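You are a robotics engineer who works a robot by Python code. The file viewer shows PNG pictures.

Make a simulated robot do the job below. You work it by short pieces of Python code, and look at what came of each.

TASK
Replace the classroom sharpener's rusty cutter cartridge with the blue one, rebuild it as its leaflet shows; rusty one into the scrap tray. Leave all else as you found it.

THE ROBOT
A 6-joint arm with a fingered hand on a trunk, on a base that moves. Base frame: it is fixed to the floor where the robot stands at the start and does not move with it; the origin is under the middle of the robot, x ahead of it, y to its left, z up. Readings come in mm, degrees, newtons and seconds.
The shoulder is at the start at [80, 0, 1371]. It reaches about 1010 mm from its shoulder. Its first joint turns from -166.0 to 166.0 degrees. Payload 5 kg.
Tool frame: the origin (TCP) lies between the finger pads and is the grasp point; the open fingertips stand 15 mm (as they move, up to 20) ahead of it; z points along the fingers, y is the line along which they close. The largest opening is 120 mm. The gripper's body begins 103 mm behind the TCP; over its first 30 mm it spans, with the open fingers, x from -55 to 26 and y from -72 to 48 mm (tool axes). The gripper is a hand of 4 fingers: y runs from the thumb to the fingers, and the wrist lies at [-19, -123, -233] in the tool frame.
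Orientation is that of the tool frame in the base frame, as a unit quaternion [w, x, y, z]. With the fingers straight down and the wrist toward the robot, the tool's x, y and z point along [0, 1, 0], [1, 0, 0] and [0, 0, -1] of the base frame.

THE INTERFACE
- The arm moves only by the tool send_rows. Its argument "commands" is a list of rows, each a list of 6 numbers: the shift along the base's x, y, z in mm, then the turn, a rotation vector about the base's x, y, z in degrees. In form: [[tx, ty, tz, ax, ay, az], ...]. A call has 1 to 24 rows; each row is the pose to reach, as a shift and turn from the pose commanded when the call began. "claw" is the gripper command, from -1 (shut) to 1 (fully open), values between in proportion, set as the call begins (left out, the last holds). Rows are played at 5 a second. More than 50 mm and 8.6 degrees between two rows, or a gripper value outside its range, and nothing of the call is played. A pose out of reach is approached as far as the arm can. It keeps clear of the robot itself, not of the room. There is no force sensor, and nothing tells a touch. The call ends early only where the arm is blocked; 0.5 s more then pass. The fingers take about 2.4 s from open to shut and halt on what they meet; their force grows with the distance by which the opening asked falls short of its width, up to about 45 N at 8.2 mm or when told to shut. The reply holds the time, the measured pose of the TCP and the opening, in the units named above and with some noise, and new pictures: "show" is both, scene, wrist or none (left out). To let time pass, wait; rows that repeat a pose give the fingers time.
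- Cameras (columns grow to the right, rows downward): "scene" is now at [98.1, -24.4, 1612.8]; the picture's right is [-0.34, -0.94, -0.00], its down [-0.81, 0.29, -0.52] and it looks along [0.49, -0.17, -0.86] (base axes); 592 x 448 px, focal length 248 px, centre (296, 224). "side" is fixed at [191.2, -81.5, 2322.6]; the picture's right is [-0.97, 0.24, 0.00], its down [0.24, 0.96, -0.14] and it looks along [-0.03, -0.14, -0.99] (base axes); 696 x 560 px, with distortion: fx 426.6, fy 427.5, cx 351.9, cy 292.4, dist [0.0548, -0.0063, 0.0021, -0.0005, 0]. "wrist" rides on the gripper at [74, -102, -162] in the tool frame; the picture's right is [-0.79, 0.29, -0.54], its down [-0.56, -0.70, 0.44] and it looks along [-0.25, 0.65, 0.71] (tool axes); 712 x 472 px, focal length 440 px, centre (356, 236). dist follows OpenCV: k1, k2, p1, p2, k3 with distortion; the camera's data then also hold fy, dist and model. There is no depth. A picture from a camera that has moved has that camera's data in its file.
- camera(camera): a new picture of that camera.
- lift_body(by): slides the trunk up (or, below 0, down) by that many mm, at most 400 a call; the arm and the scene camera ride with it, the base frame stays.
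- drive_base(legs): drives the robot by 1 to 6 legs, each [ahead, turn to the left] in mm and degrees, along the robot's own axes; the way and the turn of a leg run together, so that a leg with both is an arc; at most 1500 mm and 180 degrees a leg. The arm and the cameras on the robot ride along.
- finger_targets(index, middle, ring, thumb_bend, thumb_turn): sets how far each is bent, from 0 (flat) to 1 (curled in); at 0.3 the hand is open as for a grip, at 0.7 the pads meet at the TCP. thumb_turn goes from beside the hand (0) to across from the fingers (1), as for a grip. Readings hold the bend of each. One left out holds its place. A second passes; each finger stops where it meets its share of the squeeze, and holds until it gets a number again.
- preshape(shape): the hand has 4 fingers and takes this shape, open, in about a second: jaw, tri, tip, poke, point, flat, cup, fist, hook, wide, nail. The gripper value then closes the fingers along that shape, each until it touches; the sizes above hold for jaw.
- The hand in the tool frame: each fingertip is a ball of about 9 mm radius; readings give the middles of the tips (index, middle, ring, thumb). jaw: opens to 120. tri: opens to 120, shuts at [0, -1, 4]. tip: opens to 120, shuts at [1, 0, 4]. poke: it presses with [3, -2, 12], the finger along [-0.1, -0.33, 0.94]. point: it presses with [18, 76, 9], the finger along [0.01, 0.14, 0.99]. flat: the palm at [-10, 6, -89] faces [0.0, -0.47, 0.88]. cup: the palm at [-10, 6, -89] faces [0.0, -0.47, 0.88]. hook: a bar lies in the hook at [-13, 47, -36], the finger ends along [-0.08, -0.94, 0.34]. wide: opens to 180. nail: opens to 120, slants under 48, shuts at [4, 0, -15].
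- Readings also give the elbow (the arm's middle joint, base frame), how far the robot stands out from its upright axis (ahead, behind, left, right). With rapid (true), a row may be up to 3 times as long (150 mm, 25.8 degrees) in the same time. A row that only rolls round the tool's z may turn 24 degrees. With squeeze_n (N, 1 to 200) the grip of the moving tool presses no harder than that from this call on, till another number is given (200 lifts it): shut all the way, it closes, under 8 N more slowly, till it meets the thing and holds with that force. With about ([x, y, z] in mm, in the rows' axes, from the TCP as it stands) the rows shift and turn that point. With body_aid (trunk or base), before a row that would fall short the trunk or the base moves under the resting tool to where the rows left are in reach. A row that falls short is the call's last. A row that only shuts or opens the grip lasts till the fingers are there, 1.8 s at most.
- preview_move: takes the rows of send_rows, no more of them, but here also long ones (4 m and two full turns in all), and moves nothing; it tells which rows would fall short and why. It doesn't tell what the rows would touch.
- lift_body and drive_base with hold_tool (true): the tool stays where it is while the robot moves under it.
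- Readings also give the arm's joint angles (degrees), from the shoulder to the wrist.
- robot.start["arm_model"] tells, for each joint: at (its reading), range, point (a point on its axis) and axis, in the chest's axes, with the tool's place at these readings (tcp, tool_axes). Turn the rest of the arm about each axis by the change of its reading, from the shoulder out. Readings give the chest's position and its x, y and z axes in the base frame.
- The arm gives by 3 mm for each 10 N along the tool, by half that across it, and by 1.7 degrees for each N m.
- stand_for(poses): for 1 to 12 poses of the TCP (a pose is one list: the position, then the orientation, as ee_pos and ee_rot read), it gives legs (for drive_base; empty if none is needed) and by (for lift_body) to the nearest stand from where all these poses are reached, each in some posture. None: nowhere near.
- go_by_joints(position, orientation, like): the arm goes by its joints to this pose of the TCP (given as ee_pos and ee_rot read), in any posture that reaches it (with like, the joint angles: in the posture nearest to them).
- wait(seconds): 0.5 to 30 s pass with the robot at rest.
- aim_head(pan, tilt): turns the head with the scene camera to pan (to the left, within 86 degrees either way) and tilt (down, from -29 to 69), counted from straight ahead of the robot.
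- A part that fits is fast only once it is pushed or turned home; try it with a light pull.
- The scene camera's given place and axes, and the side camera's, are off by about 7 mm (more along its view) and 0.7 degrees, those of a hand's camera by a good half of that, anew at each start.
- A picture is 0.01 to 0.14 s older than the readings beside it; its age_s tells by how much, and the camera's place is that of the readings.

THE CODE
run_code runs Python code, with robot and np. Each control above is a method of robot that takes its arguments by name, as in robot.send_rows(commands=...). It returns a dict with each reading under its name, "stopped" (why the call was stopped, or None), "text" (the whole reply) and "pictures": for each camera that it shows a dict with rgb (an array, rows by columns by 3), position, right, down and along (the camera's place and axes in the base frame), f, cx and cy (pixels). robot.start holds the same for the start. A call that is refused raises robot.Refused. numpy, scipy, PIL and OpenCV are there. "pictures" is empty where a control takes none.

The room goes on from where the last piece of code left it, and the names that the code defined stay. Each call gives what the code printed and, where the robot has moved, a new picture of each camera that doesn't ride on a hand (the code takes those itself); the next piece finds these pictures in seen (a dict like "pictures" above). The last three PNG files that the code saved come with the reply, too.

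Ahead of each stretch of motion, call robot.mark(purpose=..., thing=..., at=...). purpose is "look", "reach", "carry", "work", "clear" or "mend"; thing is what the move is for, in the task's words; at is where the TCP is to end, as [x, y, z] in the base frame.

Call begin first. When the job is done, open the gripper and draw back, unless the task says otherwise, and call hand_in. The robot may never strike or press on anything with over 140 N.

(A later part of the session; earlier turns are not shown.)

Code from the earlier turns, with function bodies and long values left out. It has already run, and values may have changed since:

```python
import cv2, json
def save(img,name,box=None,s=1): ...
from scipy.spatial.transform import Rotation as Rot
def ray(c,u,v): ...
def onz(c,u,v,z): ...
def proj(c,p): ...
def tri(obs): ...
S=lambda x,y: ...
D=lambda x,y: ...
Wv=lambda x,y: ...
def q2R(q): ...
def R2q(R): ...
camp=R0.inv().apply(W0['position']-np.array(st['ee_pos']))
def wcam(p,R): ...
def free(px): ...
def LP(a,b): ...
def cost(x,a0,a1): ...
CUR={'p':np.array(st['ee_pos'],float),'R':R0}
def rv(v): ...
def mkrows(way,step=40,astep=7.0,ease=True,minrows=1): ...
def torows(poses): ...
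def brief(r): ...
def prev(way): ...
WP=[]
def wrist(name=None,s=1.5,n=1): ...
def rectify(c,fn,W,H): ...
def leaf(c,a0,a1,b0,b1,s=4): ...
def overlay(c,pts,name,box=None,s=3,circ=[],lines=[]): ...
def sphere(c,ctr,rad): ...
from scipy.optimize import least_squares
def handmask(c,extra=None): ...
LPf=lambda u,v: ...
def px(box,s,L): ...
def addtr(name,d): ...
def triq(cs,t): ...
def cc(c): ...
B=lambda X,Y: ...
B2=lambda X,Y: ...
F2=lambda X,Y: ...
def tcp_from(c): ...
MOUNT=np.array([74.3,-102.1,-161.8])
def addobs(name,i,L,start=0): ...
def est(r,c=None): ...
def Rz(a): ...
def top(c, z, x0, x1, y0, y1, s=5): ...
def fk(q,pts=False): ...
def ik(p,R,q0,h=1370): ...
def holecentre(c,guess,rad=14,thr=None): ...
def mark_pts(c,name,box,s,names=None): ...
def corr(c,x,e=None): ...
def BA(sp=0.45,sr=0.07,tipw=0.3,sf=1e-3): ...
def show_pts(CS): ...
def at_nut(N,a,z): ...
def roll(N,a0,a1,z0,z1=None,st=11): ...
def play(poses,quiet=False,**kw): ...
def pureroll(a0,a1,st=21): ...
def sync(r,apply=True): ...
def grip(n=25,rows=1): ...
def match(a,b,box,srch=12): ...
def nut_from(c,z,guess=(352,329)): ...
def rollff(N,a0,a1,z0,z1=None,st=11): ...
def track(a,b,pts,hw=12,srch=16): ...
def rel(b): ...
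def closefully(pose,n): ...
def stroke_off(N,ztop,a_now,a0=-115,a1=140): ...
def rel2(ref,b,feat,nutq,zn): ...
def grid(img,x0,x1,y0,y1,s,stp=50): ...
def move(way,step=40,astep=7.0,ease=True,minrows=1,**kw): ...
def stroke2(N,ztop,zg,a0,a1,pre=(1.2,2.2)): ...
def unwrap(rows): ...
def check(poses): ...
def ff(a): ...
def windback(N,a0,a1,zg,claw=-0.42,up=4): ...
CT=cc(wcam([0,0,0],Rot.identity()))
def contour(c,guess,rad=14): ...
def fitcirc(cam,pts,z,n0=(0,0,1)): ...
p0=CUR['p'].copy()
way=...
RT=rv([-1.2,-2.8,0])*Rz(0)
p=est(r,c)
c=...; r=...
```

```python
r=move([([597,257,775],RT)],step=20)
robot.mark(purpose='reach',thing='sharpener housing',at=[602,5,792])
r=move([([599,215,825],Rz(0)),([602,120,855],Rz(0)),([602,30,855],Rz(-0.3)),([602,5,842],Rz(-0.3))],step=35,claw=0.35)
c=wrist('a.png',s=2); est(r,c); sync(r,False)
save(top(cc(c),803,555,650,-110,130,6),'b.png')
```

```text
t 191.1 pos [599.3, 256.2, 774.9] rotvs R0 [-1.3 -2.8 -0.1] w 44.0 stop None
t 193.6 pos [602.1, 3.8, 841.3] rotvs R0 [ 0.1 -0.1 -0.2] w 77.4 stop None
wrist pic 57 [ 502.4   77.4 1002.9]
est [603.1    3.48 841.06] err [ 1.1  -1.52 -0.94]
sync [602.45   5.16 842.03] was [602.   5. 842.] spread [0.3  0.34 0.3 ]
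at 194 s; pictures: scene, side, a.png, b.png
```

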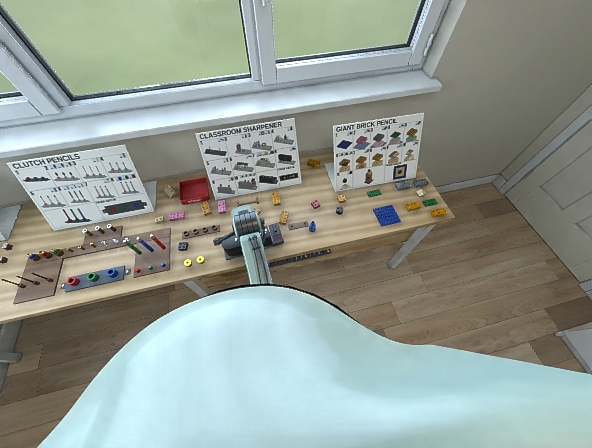

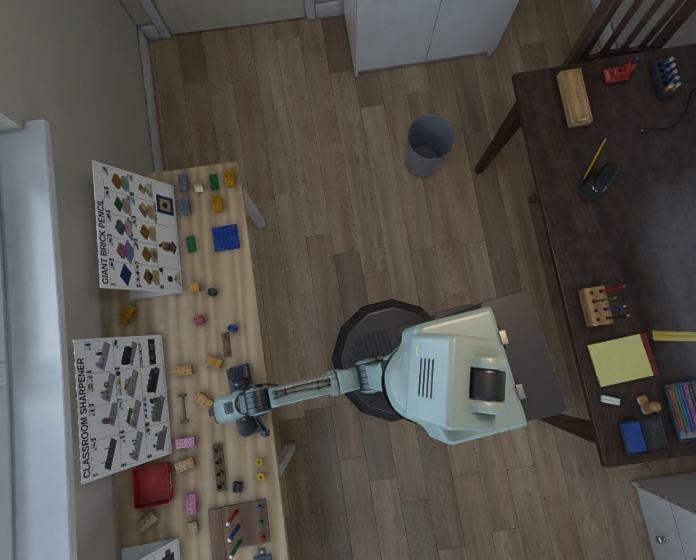

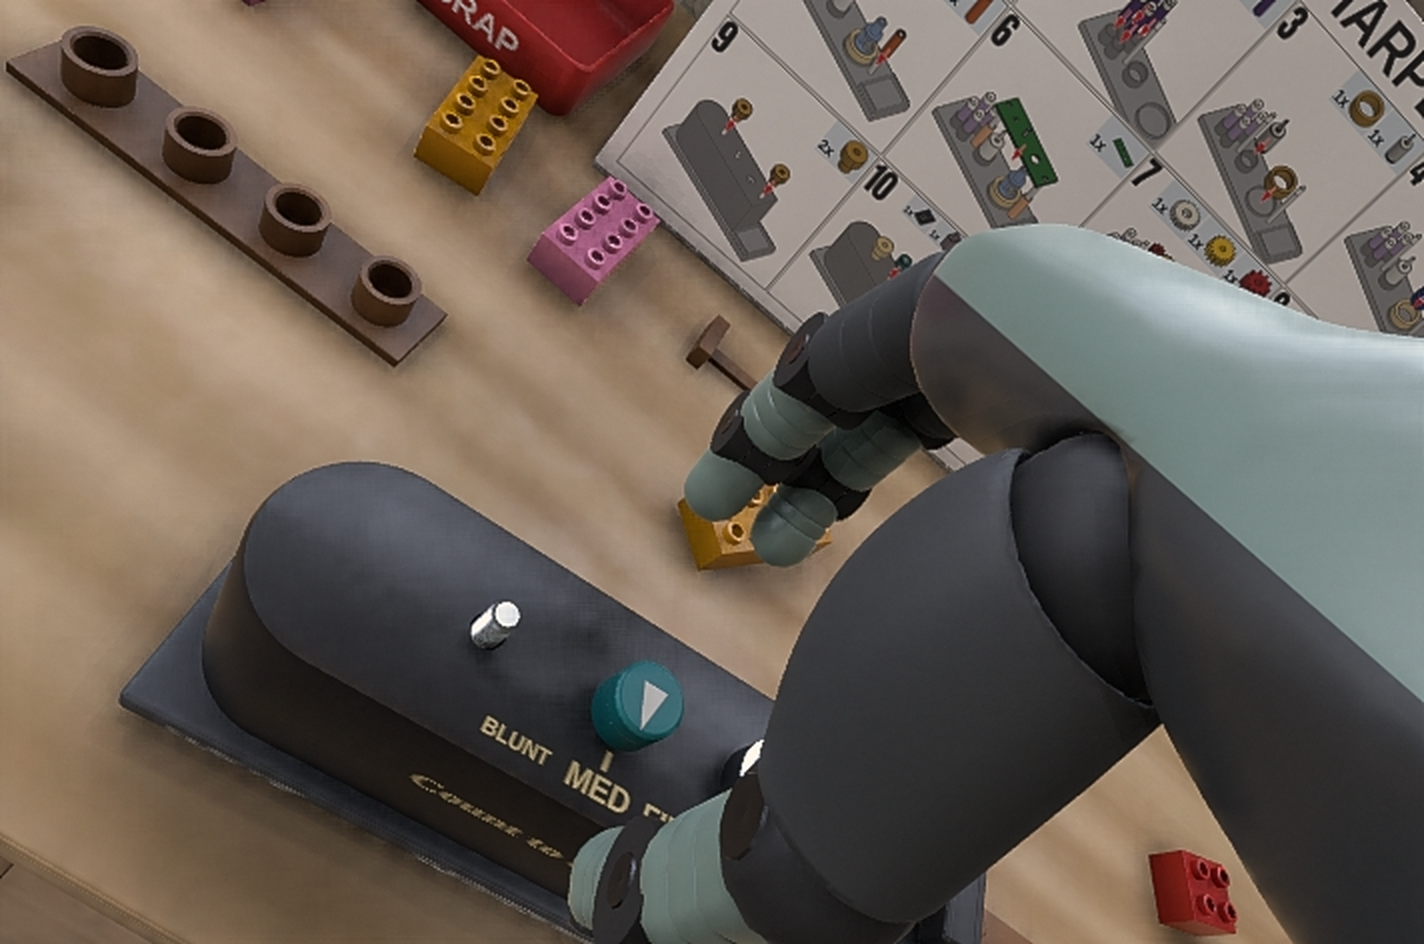

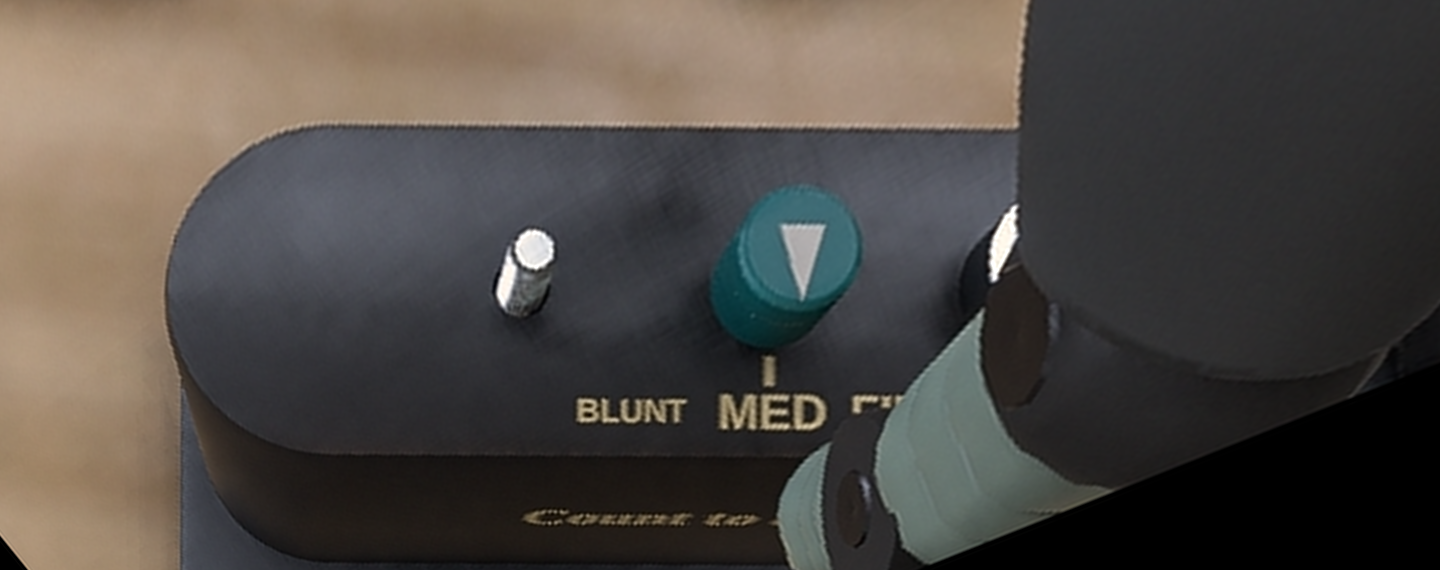

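```python
RH=Rz(-0.4)
r=move([([602.0,6,815],RH),([602.0,6,793],RH)],step=16)
c=wrist(None); est(r,c); HOPEN=c
r=play([(CUR['p'].copy(),RH)],claw=-1,squeeze_n=20)
c=wrist('a.png',s=2); est(r,c); print(r['fingertips']); HGRIP=c; HGr=r
print(match(HOPEN,HGRIP,(280,290,320,330)))
```

```text
t 194.9 pos [602.0, 5.3, 793.6] rotvs R0 [ 0.   0.  -0.2] w 77.4 stop None
wrist pic 58 [500.6  78.8 954.5]
est [602.08   4.73 793.06] err [ 0.08 -1.27  0.06]
t 196.4 pos [601.8, 5.4, 793.4] rotvs R0 [ 0.1 -0.1 -0.5] w 53.9 stop None
wrist pic 59 [500.3  79.1 954.3]
est [601.87   4.91 792.89] err [-0.13 -1.09 -0.11]
[[10.9, 34.5, 4.5], [-10.5, 36.0, 3.2], [-32.4, -7.9, -68.5], [0.2, -35.9, 3.0]]
(array([ 1.07, -1.32], dtype=float32), 0.89)
at 196 s; pictures: scene, side, a.png
```

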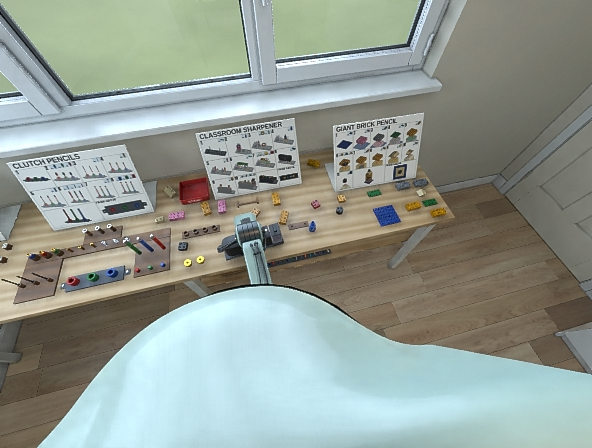

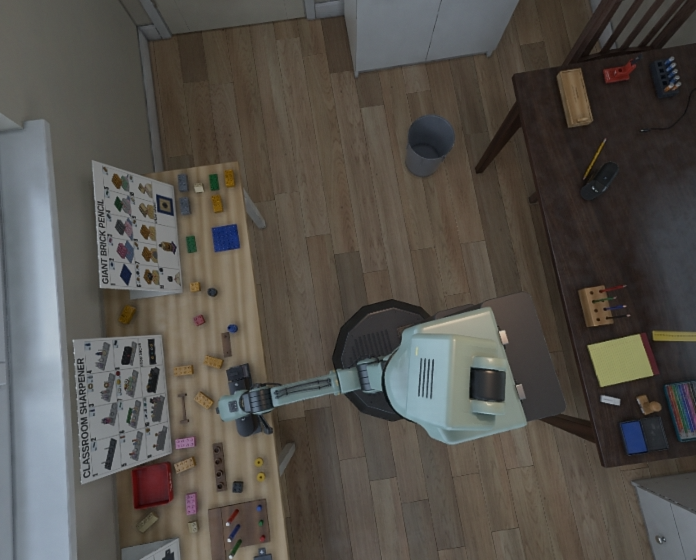

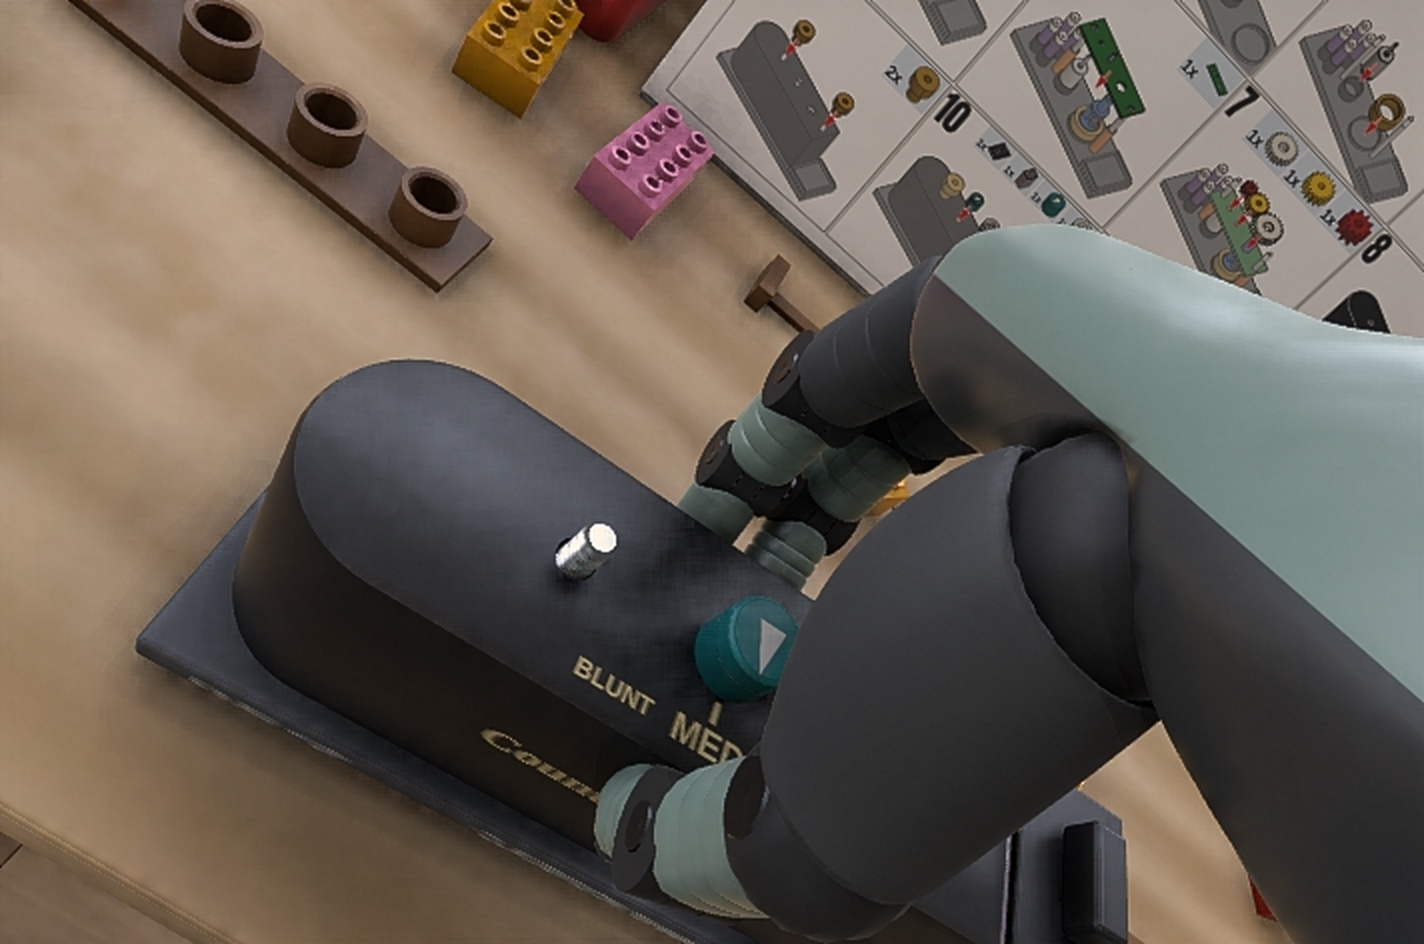

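```python
robot.mark(purpose='carry',thing='sharpener housing',at=[560,-400,785])
HREF={}
r=move([([602.0,6,801],RH)],step=4)
c=wrist(None); p=est(r,c); print(r['fingertips']); HREF[801]=(c,p)
save(c['rgb'],'a.png',None,1.6)
if p[2]>798.5:
    r=move([([602.0,6,845],RH)],step=10)
    c=wrist(None); p=est(r,c); HREF[845]=(c,p)
    if p[2]>842:
        r=move([([602.0,6,892],RH)],step=14)
        c=wrist('b.png',s=2); p=est(r,c); HREF[892]=(c,p);print(r['fingertips'])
```

```text
t 197.3 pos [603.3, 5.0, 800.5] rotvs R0 [ 0.  -0.2 -0.3] w 51.9 stop None
wrist pic 60 [502.2  80.  964.1]
est [603.55   5.22 801.3 ] err [ 1.55 -0.78  0.3 ]
[[10.9, 34.5, 4.5], [-11.0, 34.4, 4.5], [-32.9, -6.3, -76.8], [0.1, -36.4, 2.8]]
t 198.9 pos [602.3, 5.5, 846.4] rotvs R0 [ 0.  -0.2 -0.4] w 52.2 stop None
wrist pic 61 [ 502.5   80.2 1007.2]
est [603.26   5.52 845.86] err [ 1.26 -0.48  0.86]
t 200.3 pos [603.7, 6.3, 890.8] rotvs R0 [ 0.  -0.2 -0.4] w 52.2 stop None
wrist pic 62 [ 502.4   81.4 1053.1]
est [603.85   6.55 890.96] err [ 1.85  0.55 -1.04]
[[10.9, 34.5, 4.5], [-11.0, 34.4, 4.5], [-33.8, -5.8, -77.3], [0.1, -36.4, 2.8]]
at 200 s; pictures: scene, side, a.png, b.png
```

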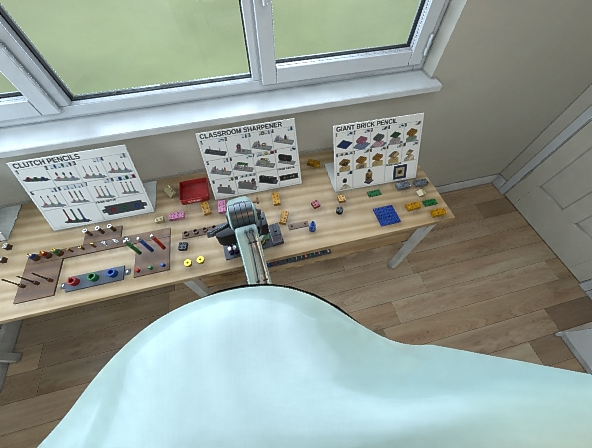

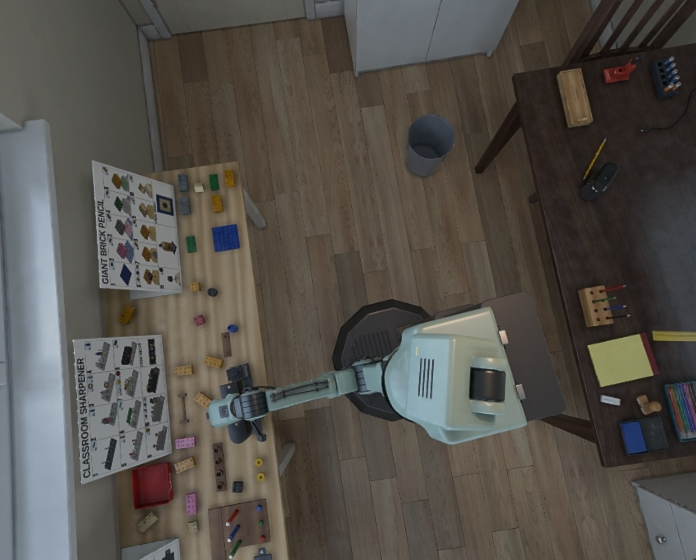

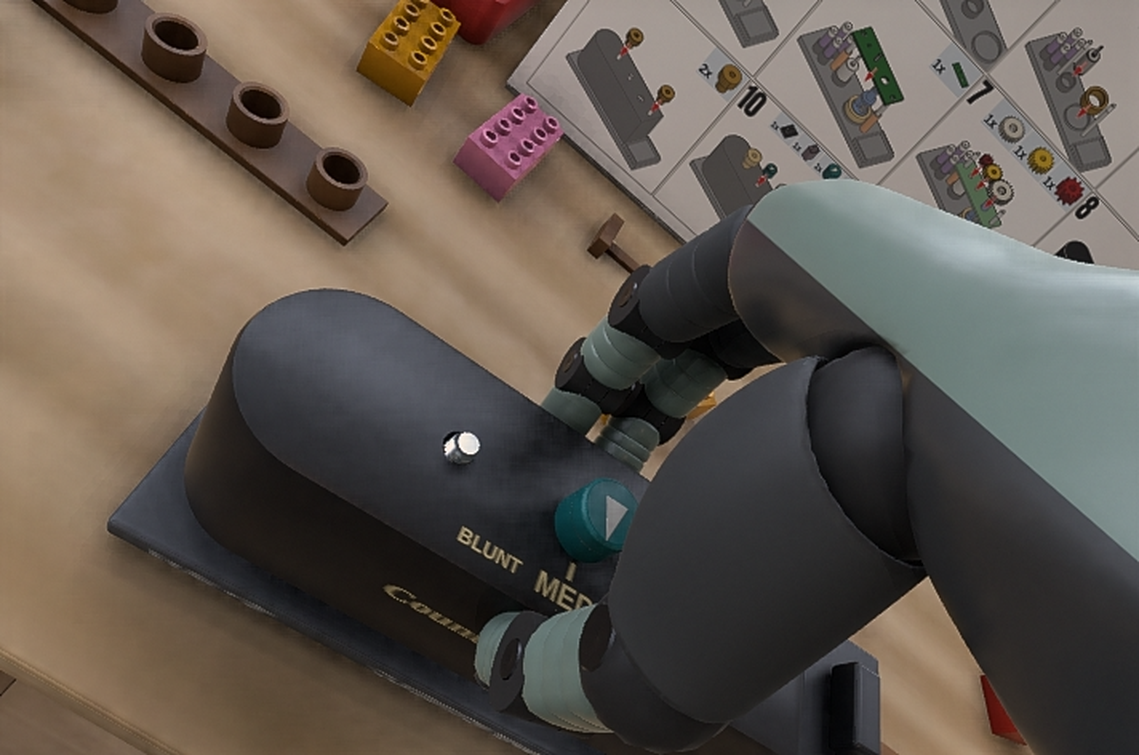

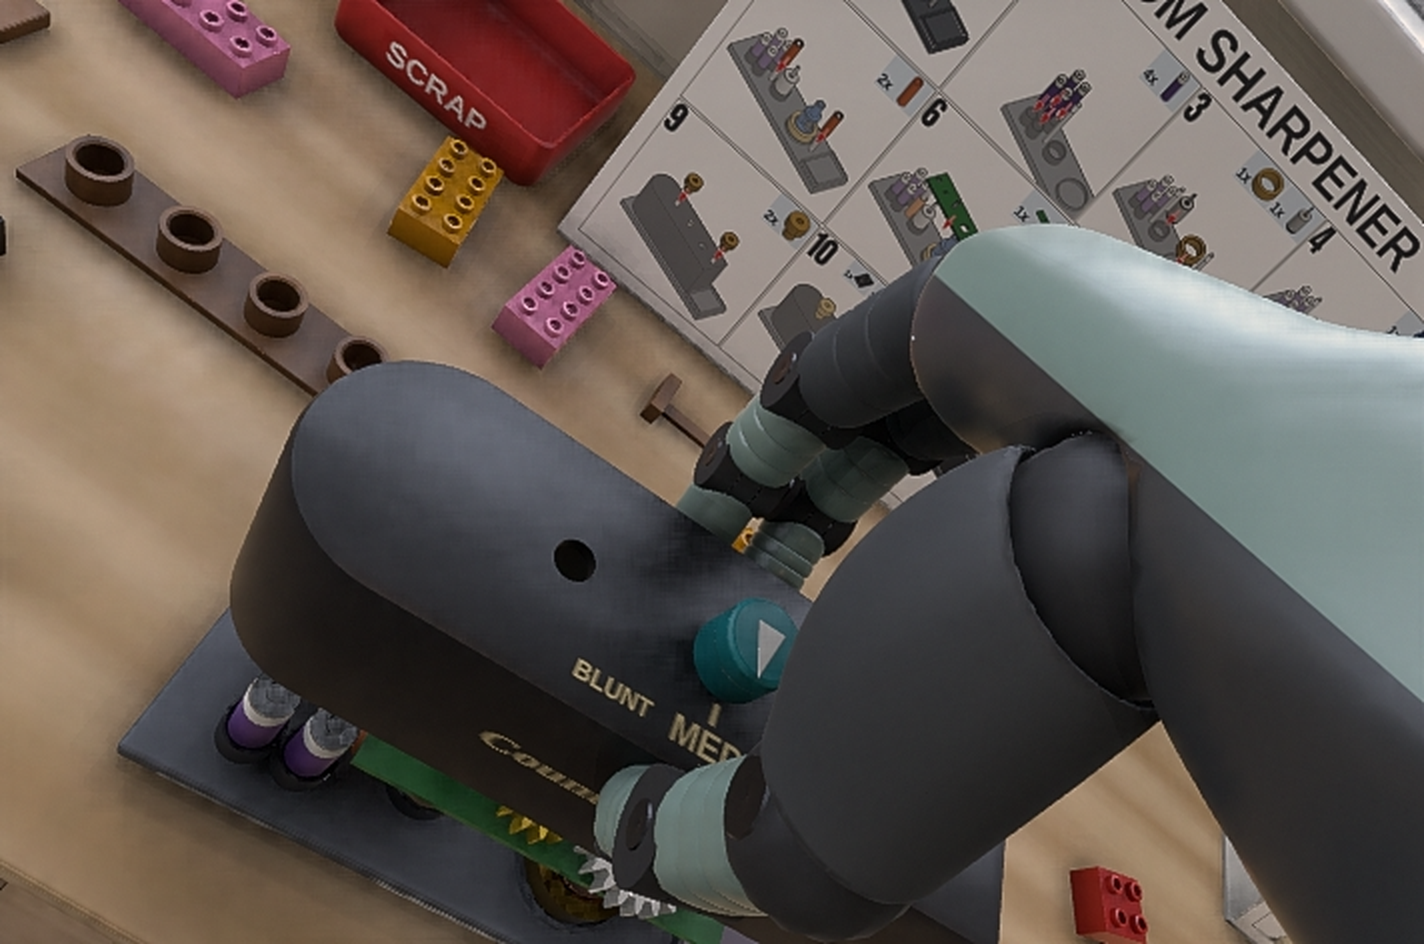

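```python
way=[([600,-60,897],RH),([570,-300,892],Rz(-2)),([556,-420,860],Rz(-3)),([555,-435,820],Rz(-3)),([555,-435,792],Rz(-3))]
r=move(way,step=35)
c=wrist(None); p=est(r,c)
r=move([([555,-435,783],Rz(-3))],step=3.5)
c=wrist('a.png',s=1.6); p=est(r,c); print(match(HREF[892][0],c,(270,262,305,298)),match(HREF[892][0],c,(280,322,330,360)))
```

```text
t 203.9 pos [554.4, -435.6, 792.8] rotvs R0 [-0.1 -0.1 -2.8] w 51.4 stop None
wrist pic 63 [ 456.  -357.4  953.5]
est [ 554.43 -436.24  792.36] err [-0.57 -1.24  0.36]
t 205.0 pos [554.9, -435.9, 782.2] rotvs R0 [-0.2 -0.1 -2.8] w 51.4 stop None
wrist pic 64 [ 456.2 -355.7  943.9]
est [ 554.88 -435.7   782.39] err [-0.12 -0.7  -0.61]
(array([ 0.05, -1.01], dtype=float32), 0.97) (array([-0.62, -0.96], dtype=float32), 0.93)
at 205 s; pictures: scene, side, a.png
```

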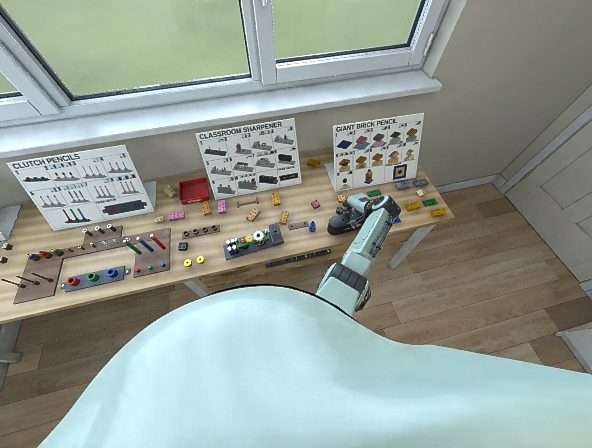

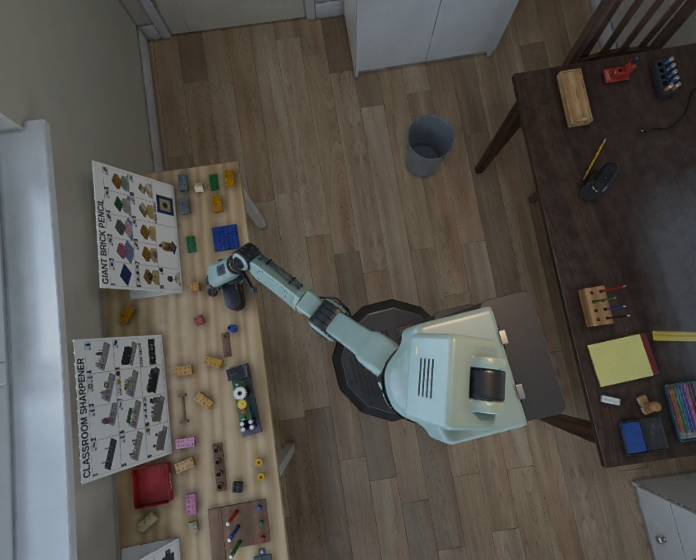

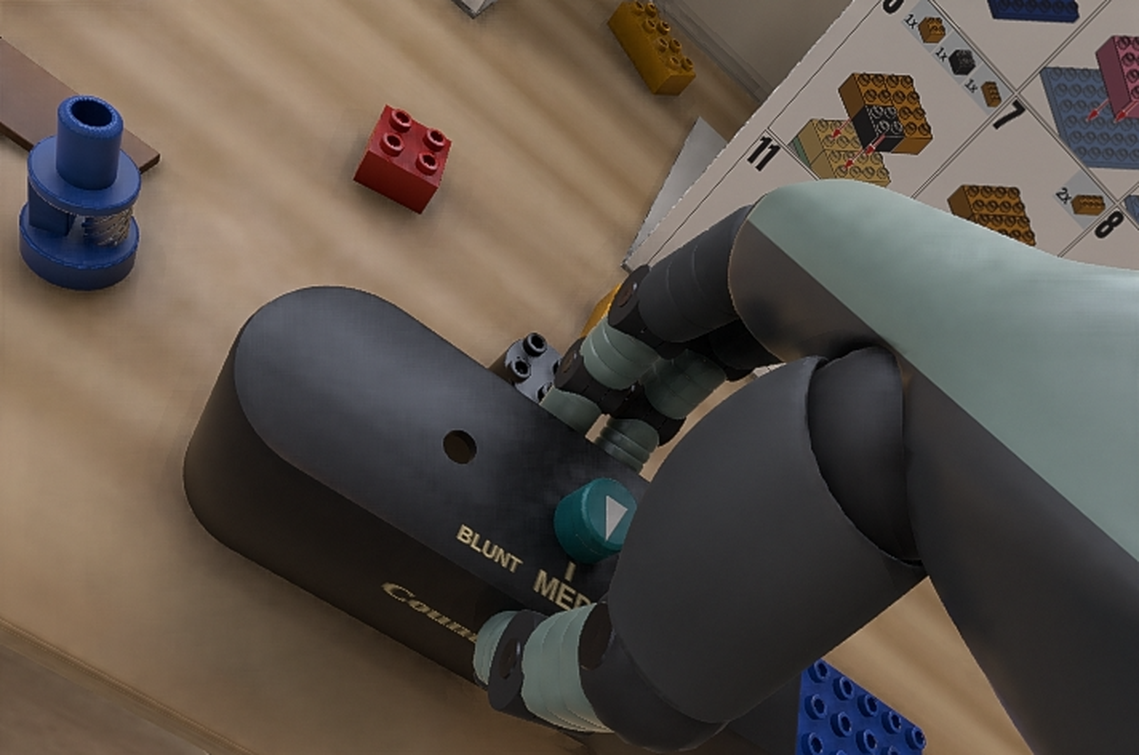

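```python
r=move([([555,-435,780],Rz(-3))],step=3.5,minrows=2)
c=wrist(None); p=est(r,c); print(match(HREF[892][0],c,(270,262,305,298)),match(HREF[892][0],c,(280,322,330,360)))
if p[2]>780.8:
    HDOWN=(c,p)
    robot.mark(purpose='clear',thing='sharpener housing',at=[555,-435,830])
    r=play([(CUR['p']+[0,0,1.5],Rz(-3))],quiet=True)
    r=play([(CUR['p'].copy(),Rz(-3))],claw=0.3)
    c=wrist('a.png',s=1.6); HPARK=(c,est(r,c)); print(match(HREF[892][0],c,(270,262,305,298)))
```

```text
t 205.6 pos [556.7, -435.5, 781.6] rotvs R0 [-0.2 -0.1 -2.8] w 51.4 stop None
wrist pic 65 [ 458.6 -356.1  942.8]
est [ 556.88 -435.6   781.43] err [ 1.88 -0.6   1.43]
(array([-0.1 , -0.92], dtype=float32), 0.97) (array([-0.76, -0.91], dtype=float32), 0.95)
t 207.9 pos [555.6, -435.2, 781.7] rotvs R0 [-0.2 -0.1 -2.8] w 76.6 stop None
wrist pic 66 [ 458.6 -356.1  943. ]
est [ 556.28 -435.48  781.57] err [ 1.28 -0.48  0.07]
(array([-0.62,  0.25], dtype=float32), 0.95)
at 208 s; pictures: scene, side, a.png
```

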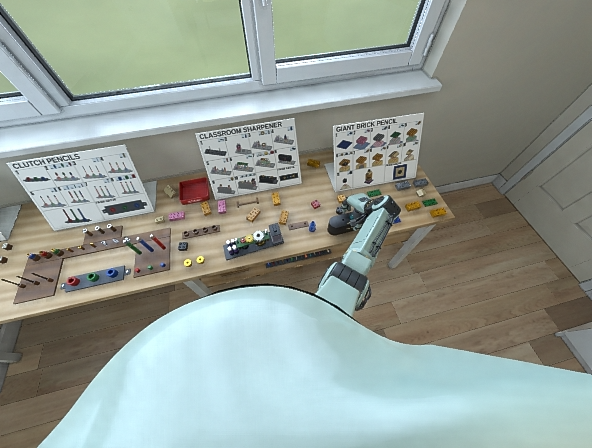

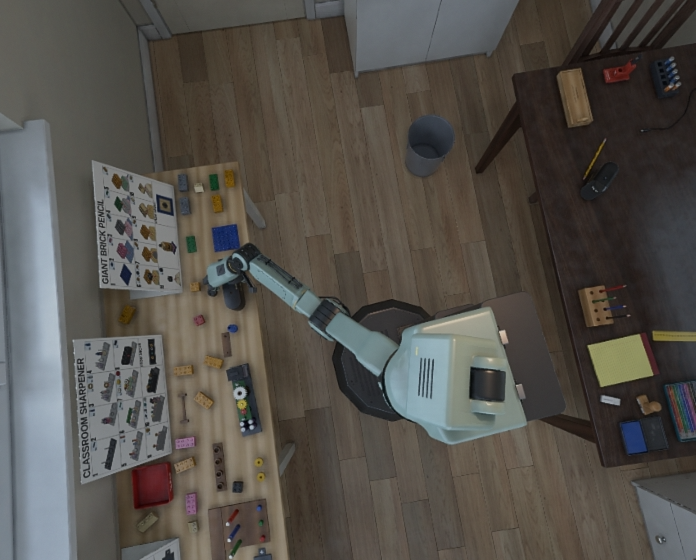

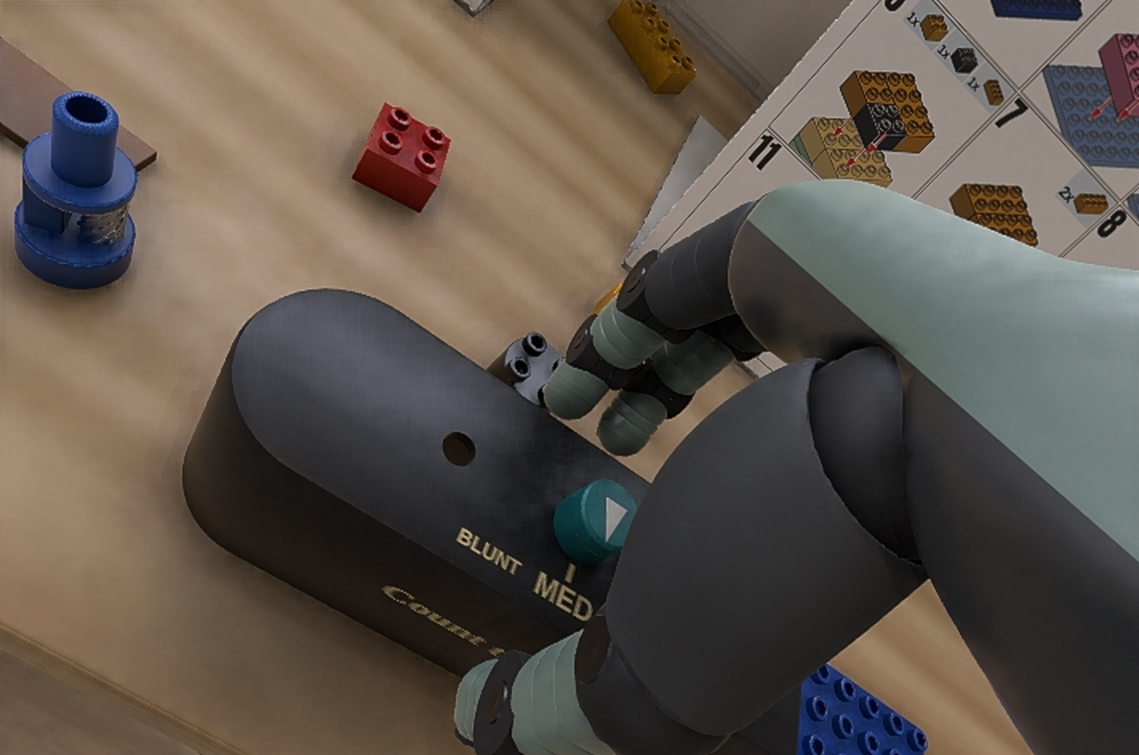

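```python
robot.mark(purpose='reach',thing='white gear',at=[602,-42,790])
way=[([556,-435,825],Rz(-3)),([565,-380,860],Rz(-2)),([592,-150,865],Rz(0)),([596,-105,855],Rz(0))]
r=move(way,step=38,claw=0.1)
c=wrist('a.png',s=2,n=3); est(r,c); M1=c
save(c['rgb'],'b.png',(20,130,380,430),4.2)
```

```text
t 210.7 pos [596.0, -108.1, 853.7] rotvs R0 [-0.4  0.1 -0.2] w 65.8 stop None
wrist pic 67 [ 493.7  -31.5 1014.3]
est [ 595.53 -107.7   853.22] err [-0.47 -2.7  -1.78]
at 211 s; pictures: scene, side, a.png, b.png
```

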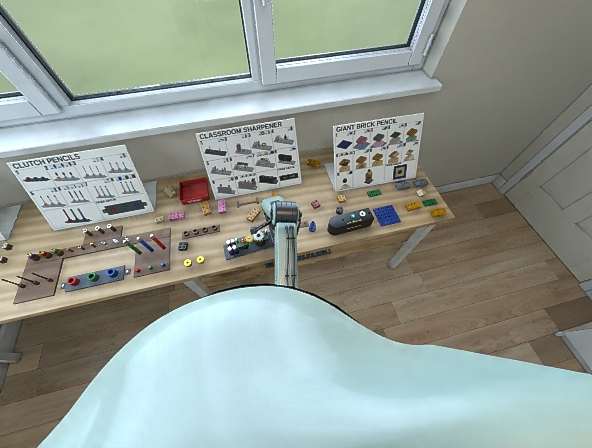

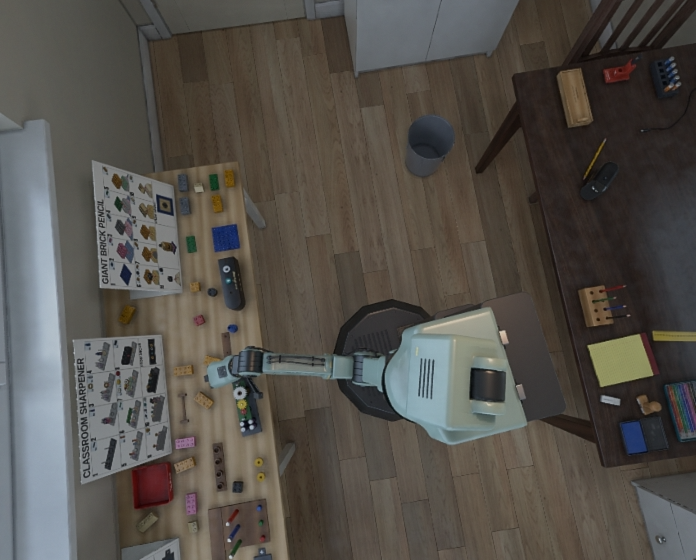

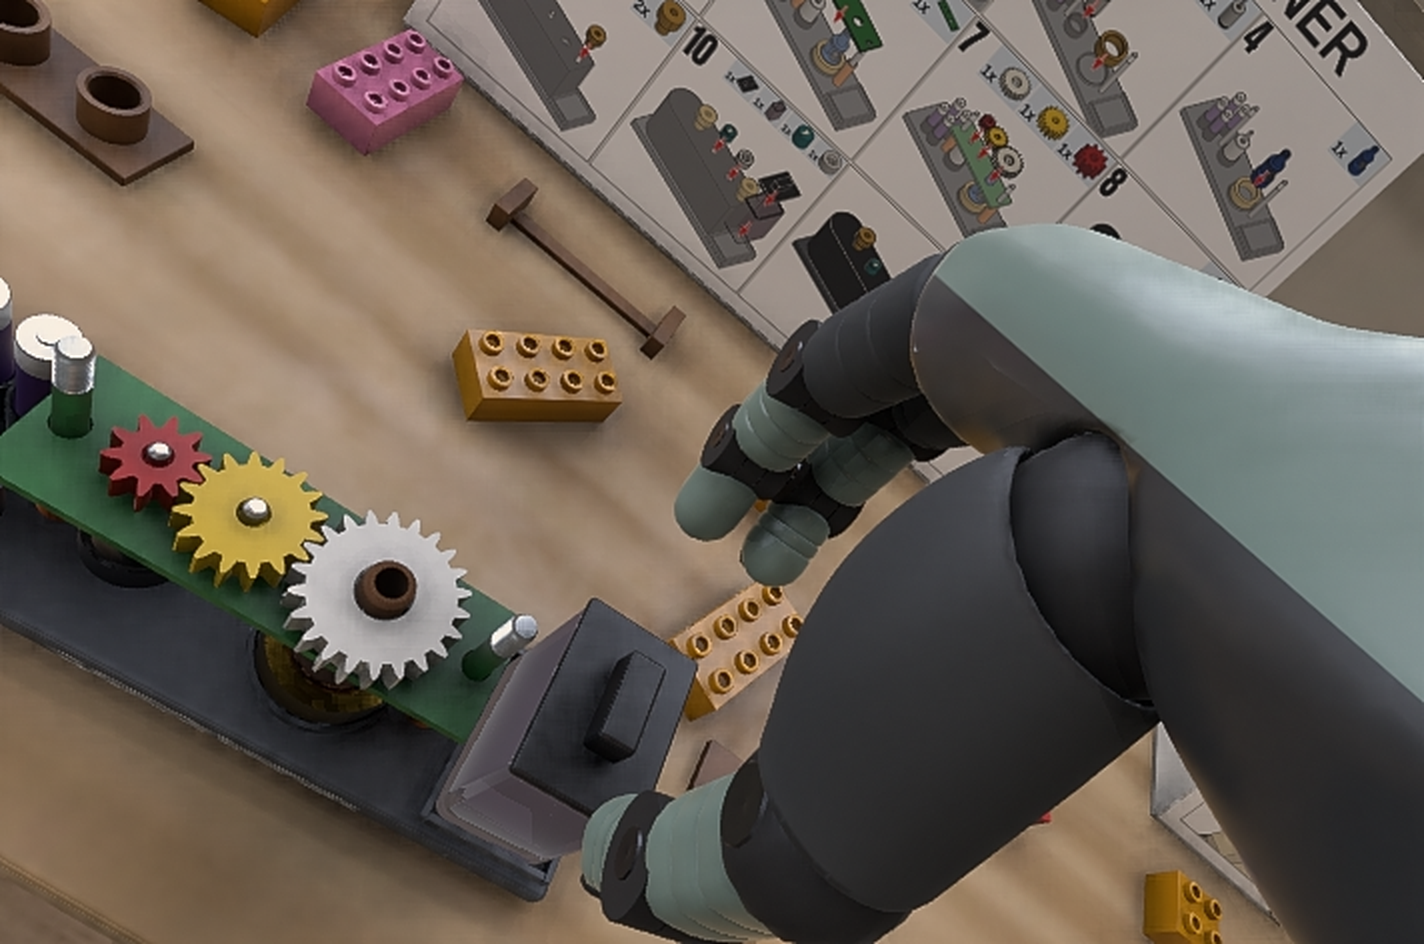

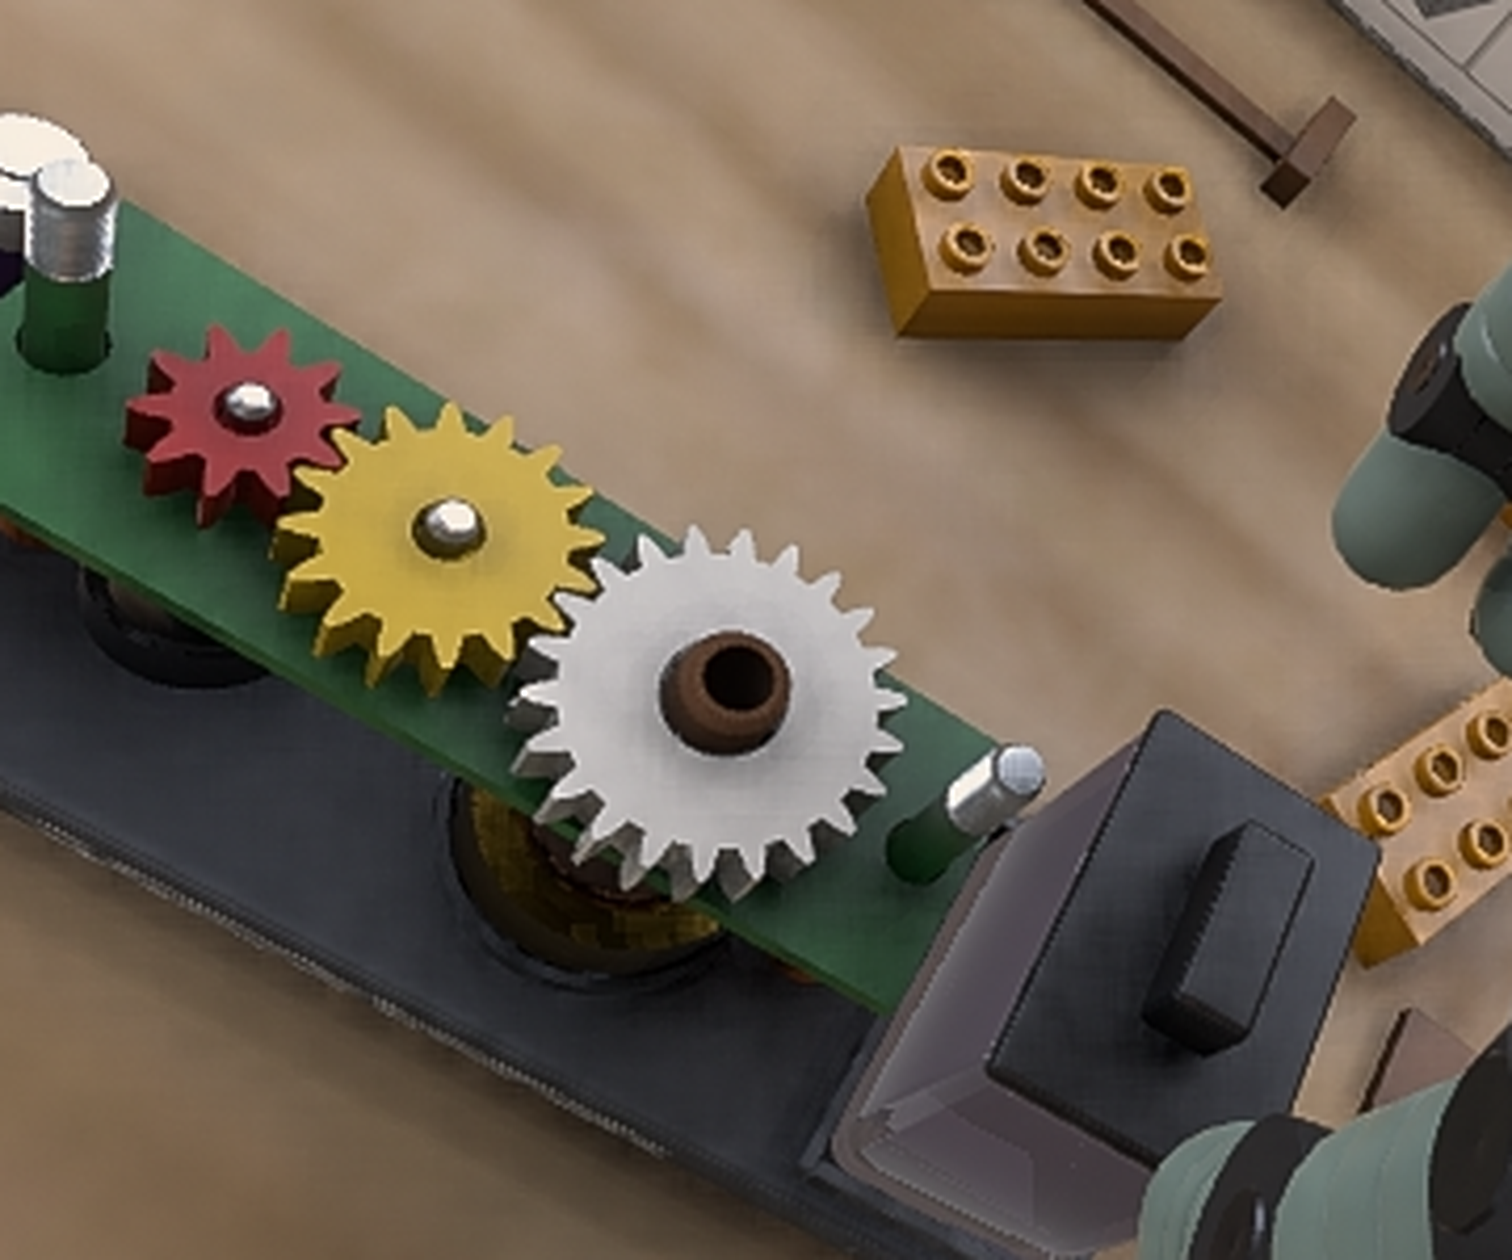

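```python
def onx(c,u,v,x):
    o,d=ray(c,u,v); return o+d*(x-o[0])/d[0]
c=cc(M1); Q=lambda X,Y:(20+X/4.2,130+Y/4.2)
for n,q in dict(studLtop=(72,184),studLplate=(64,346),studRtop=(1020,770),studRplate=(917,853),red=(248,408),redshaft=(255,398),yel=(449,529),yelpin=(457,517),white=(724,694),tube=(741,675)).items():
    print(n,onx(c,*Q(*q),601.8).round(1),onx(c,*Q(*q),600.8).round(1))
print('old studs', tri([(c,*Q(72,184)),(cc(WP[57]),507/2,615/2),(cc(HGRIP),603/2,538/2)]),tri([(c,*Q(1020,770)),(cc(WP[39]),60+988/3.5,100+279/3.5)]))
save(top(c,790,560,640,-100,70,9),'a.png')
save(top(c,782,560,640,-100,70,9),'b.png')
```

```text
studLtop [601.8  43.8 810. ] [600.8  43.  811.9]
studLplate [601.8  43.6 774.3] [600.8  42.9 776.5]
studRtop [601.8 -76.7 808.9] [600.8 -76.3 810.8]
studRplate [601.8 -76.8 772.9] [600.8 -76.4 775.2]
red [601.8  21.4 785.4] [600.8  20.9 787.5]
redshaft [601.8  20.9 788.6] [600.8  20.4 790.8]
yel [601.8  -4.6 785.1] [600.8  -4.9 787.2]
yelpin [601.8  -4.9 789. ] [600.8  -5.2 791.1]
white [601.8 -43.  784.8] [600.8 -42.9 786.9]
tube [601.8 -43.1 791.9] [600.8 -43.  794. ]
old studs (array([601.4,  42.7, 812.9]), [1.0, 1.5, 0.6]) (array([600. , -75.9, 812. ]), [0.2, 0.2])
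at 211 s; pictures: a.png, b.png
```

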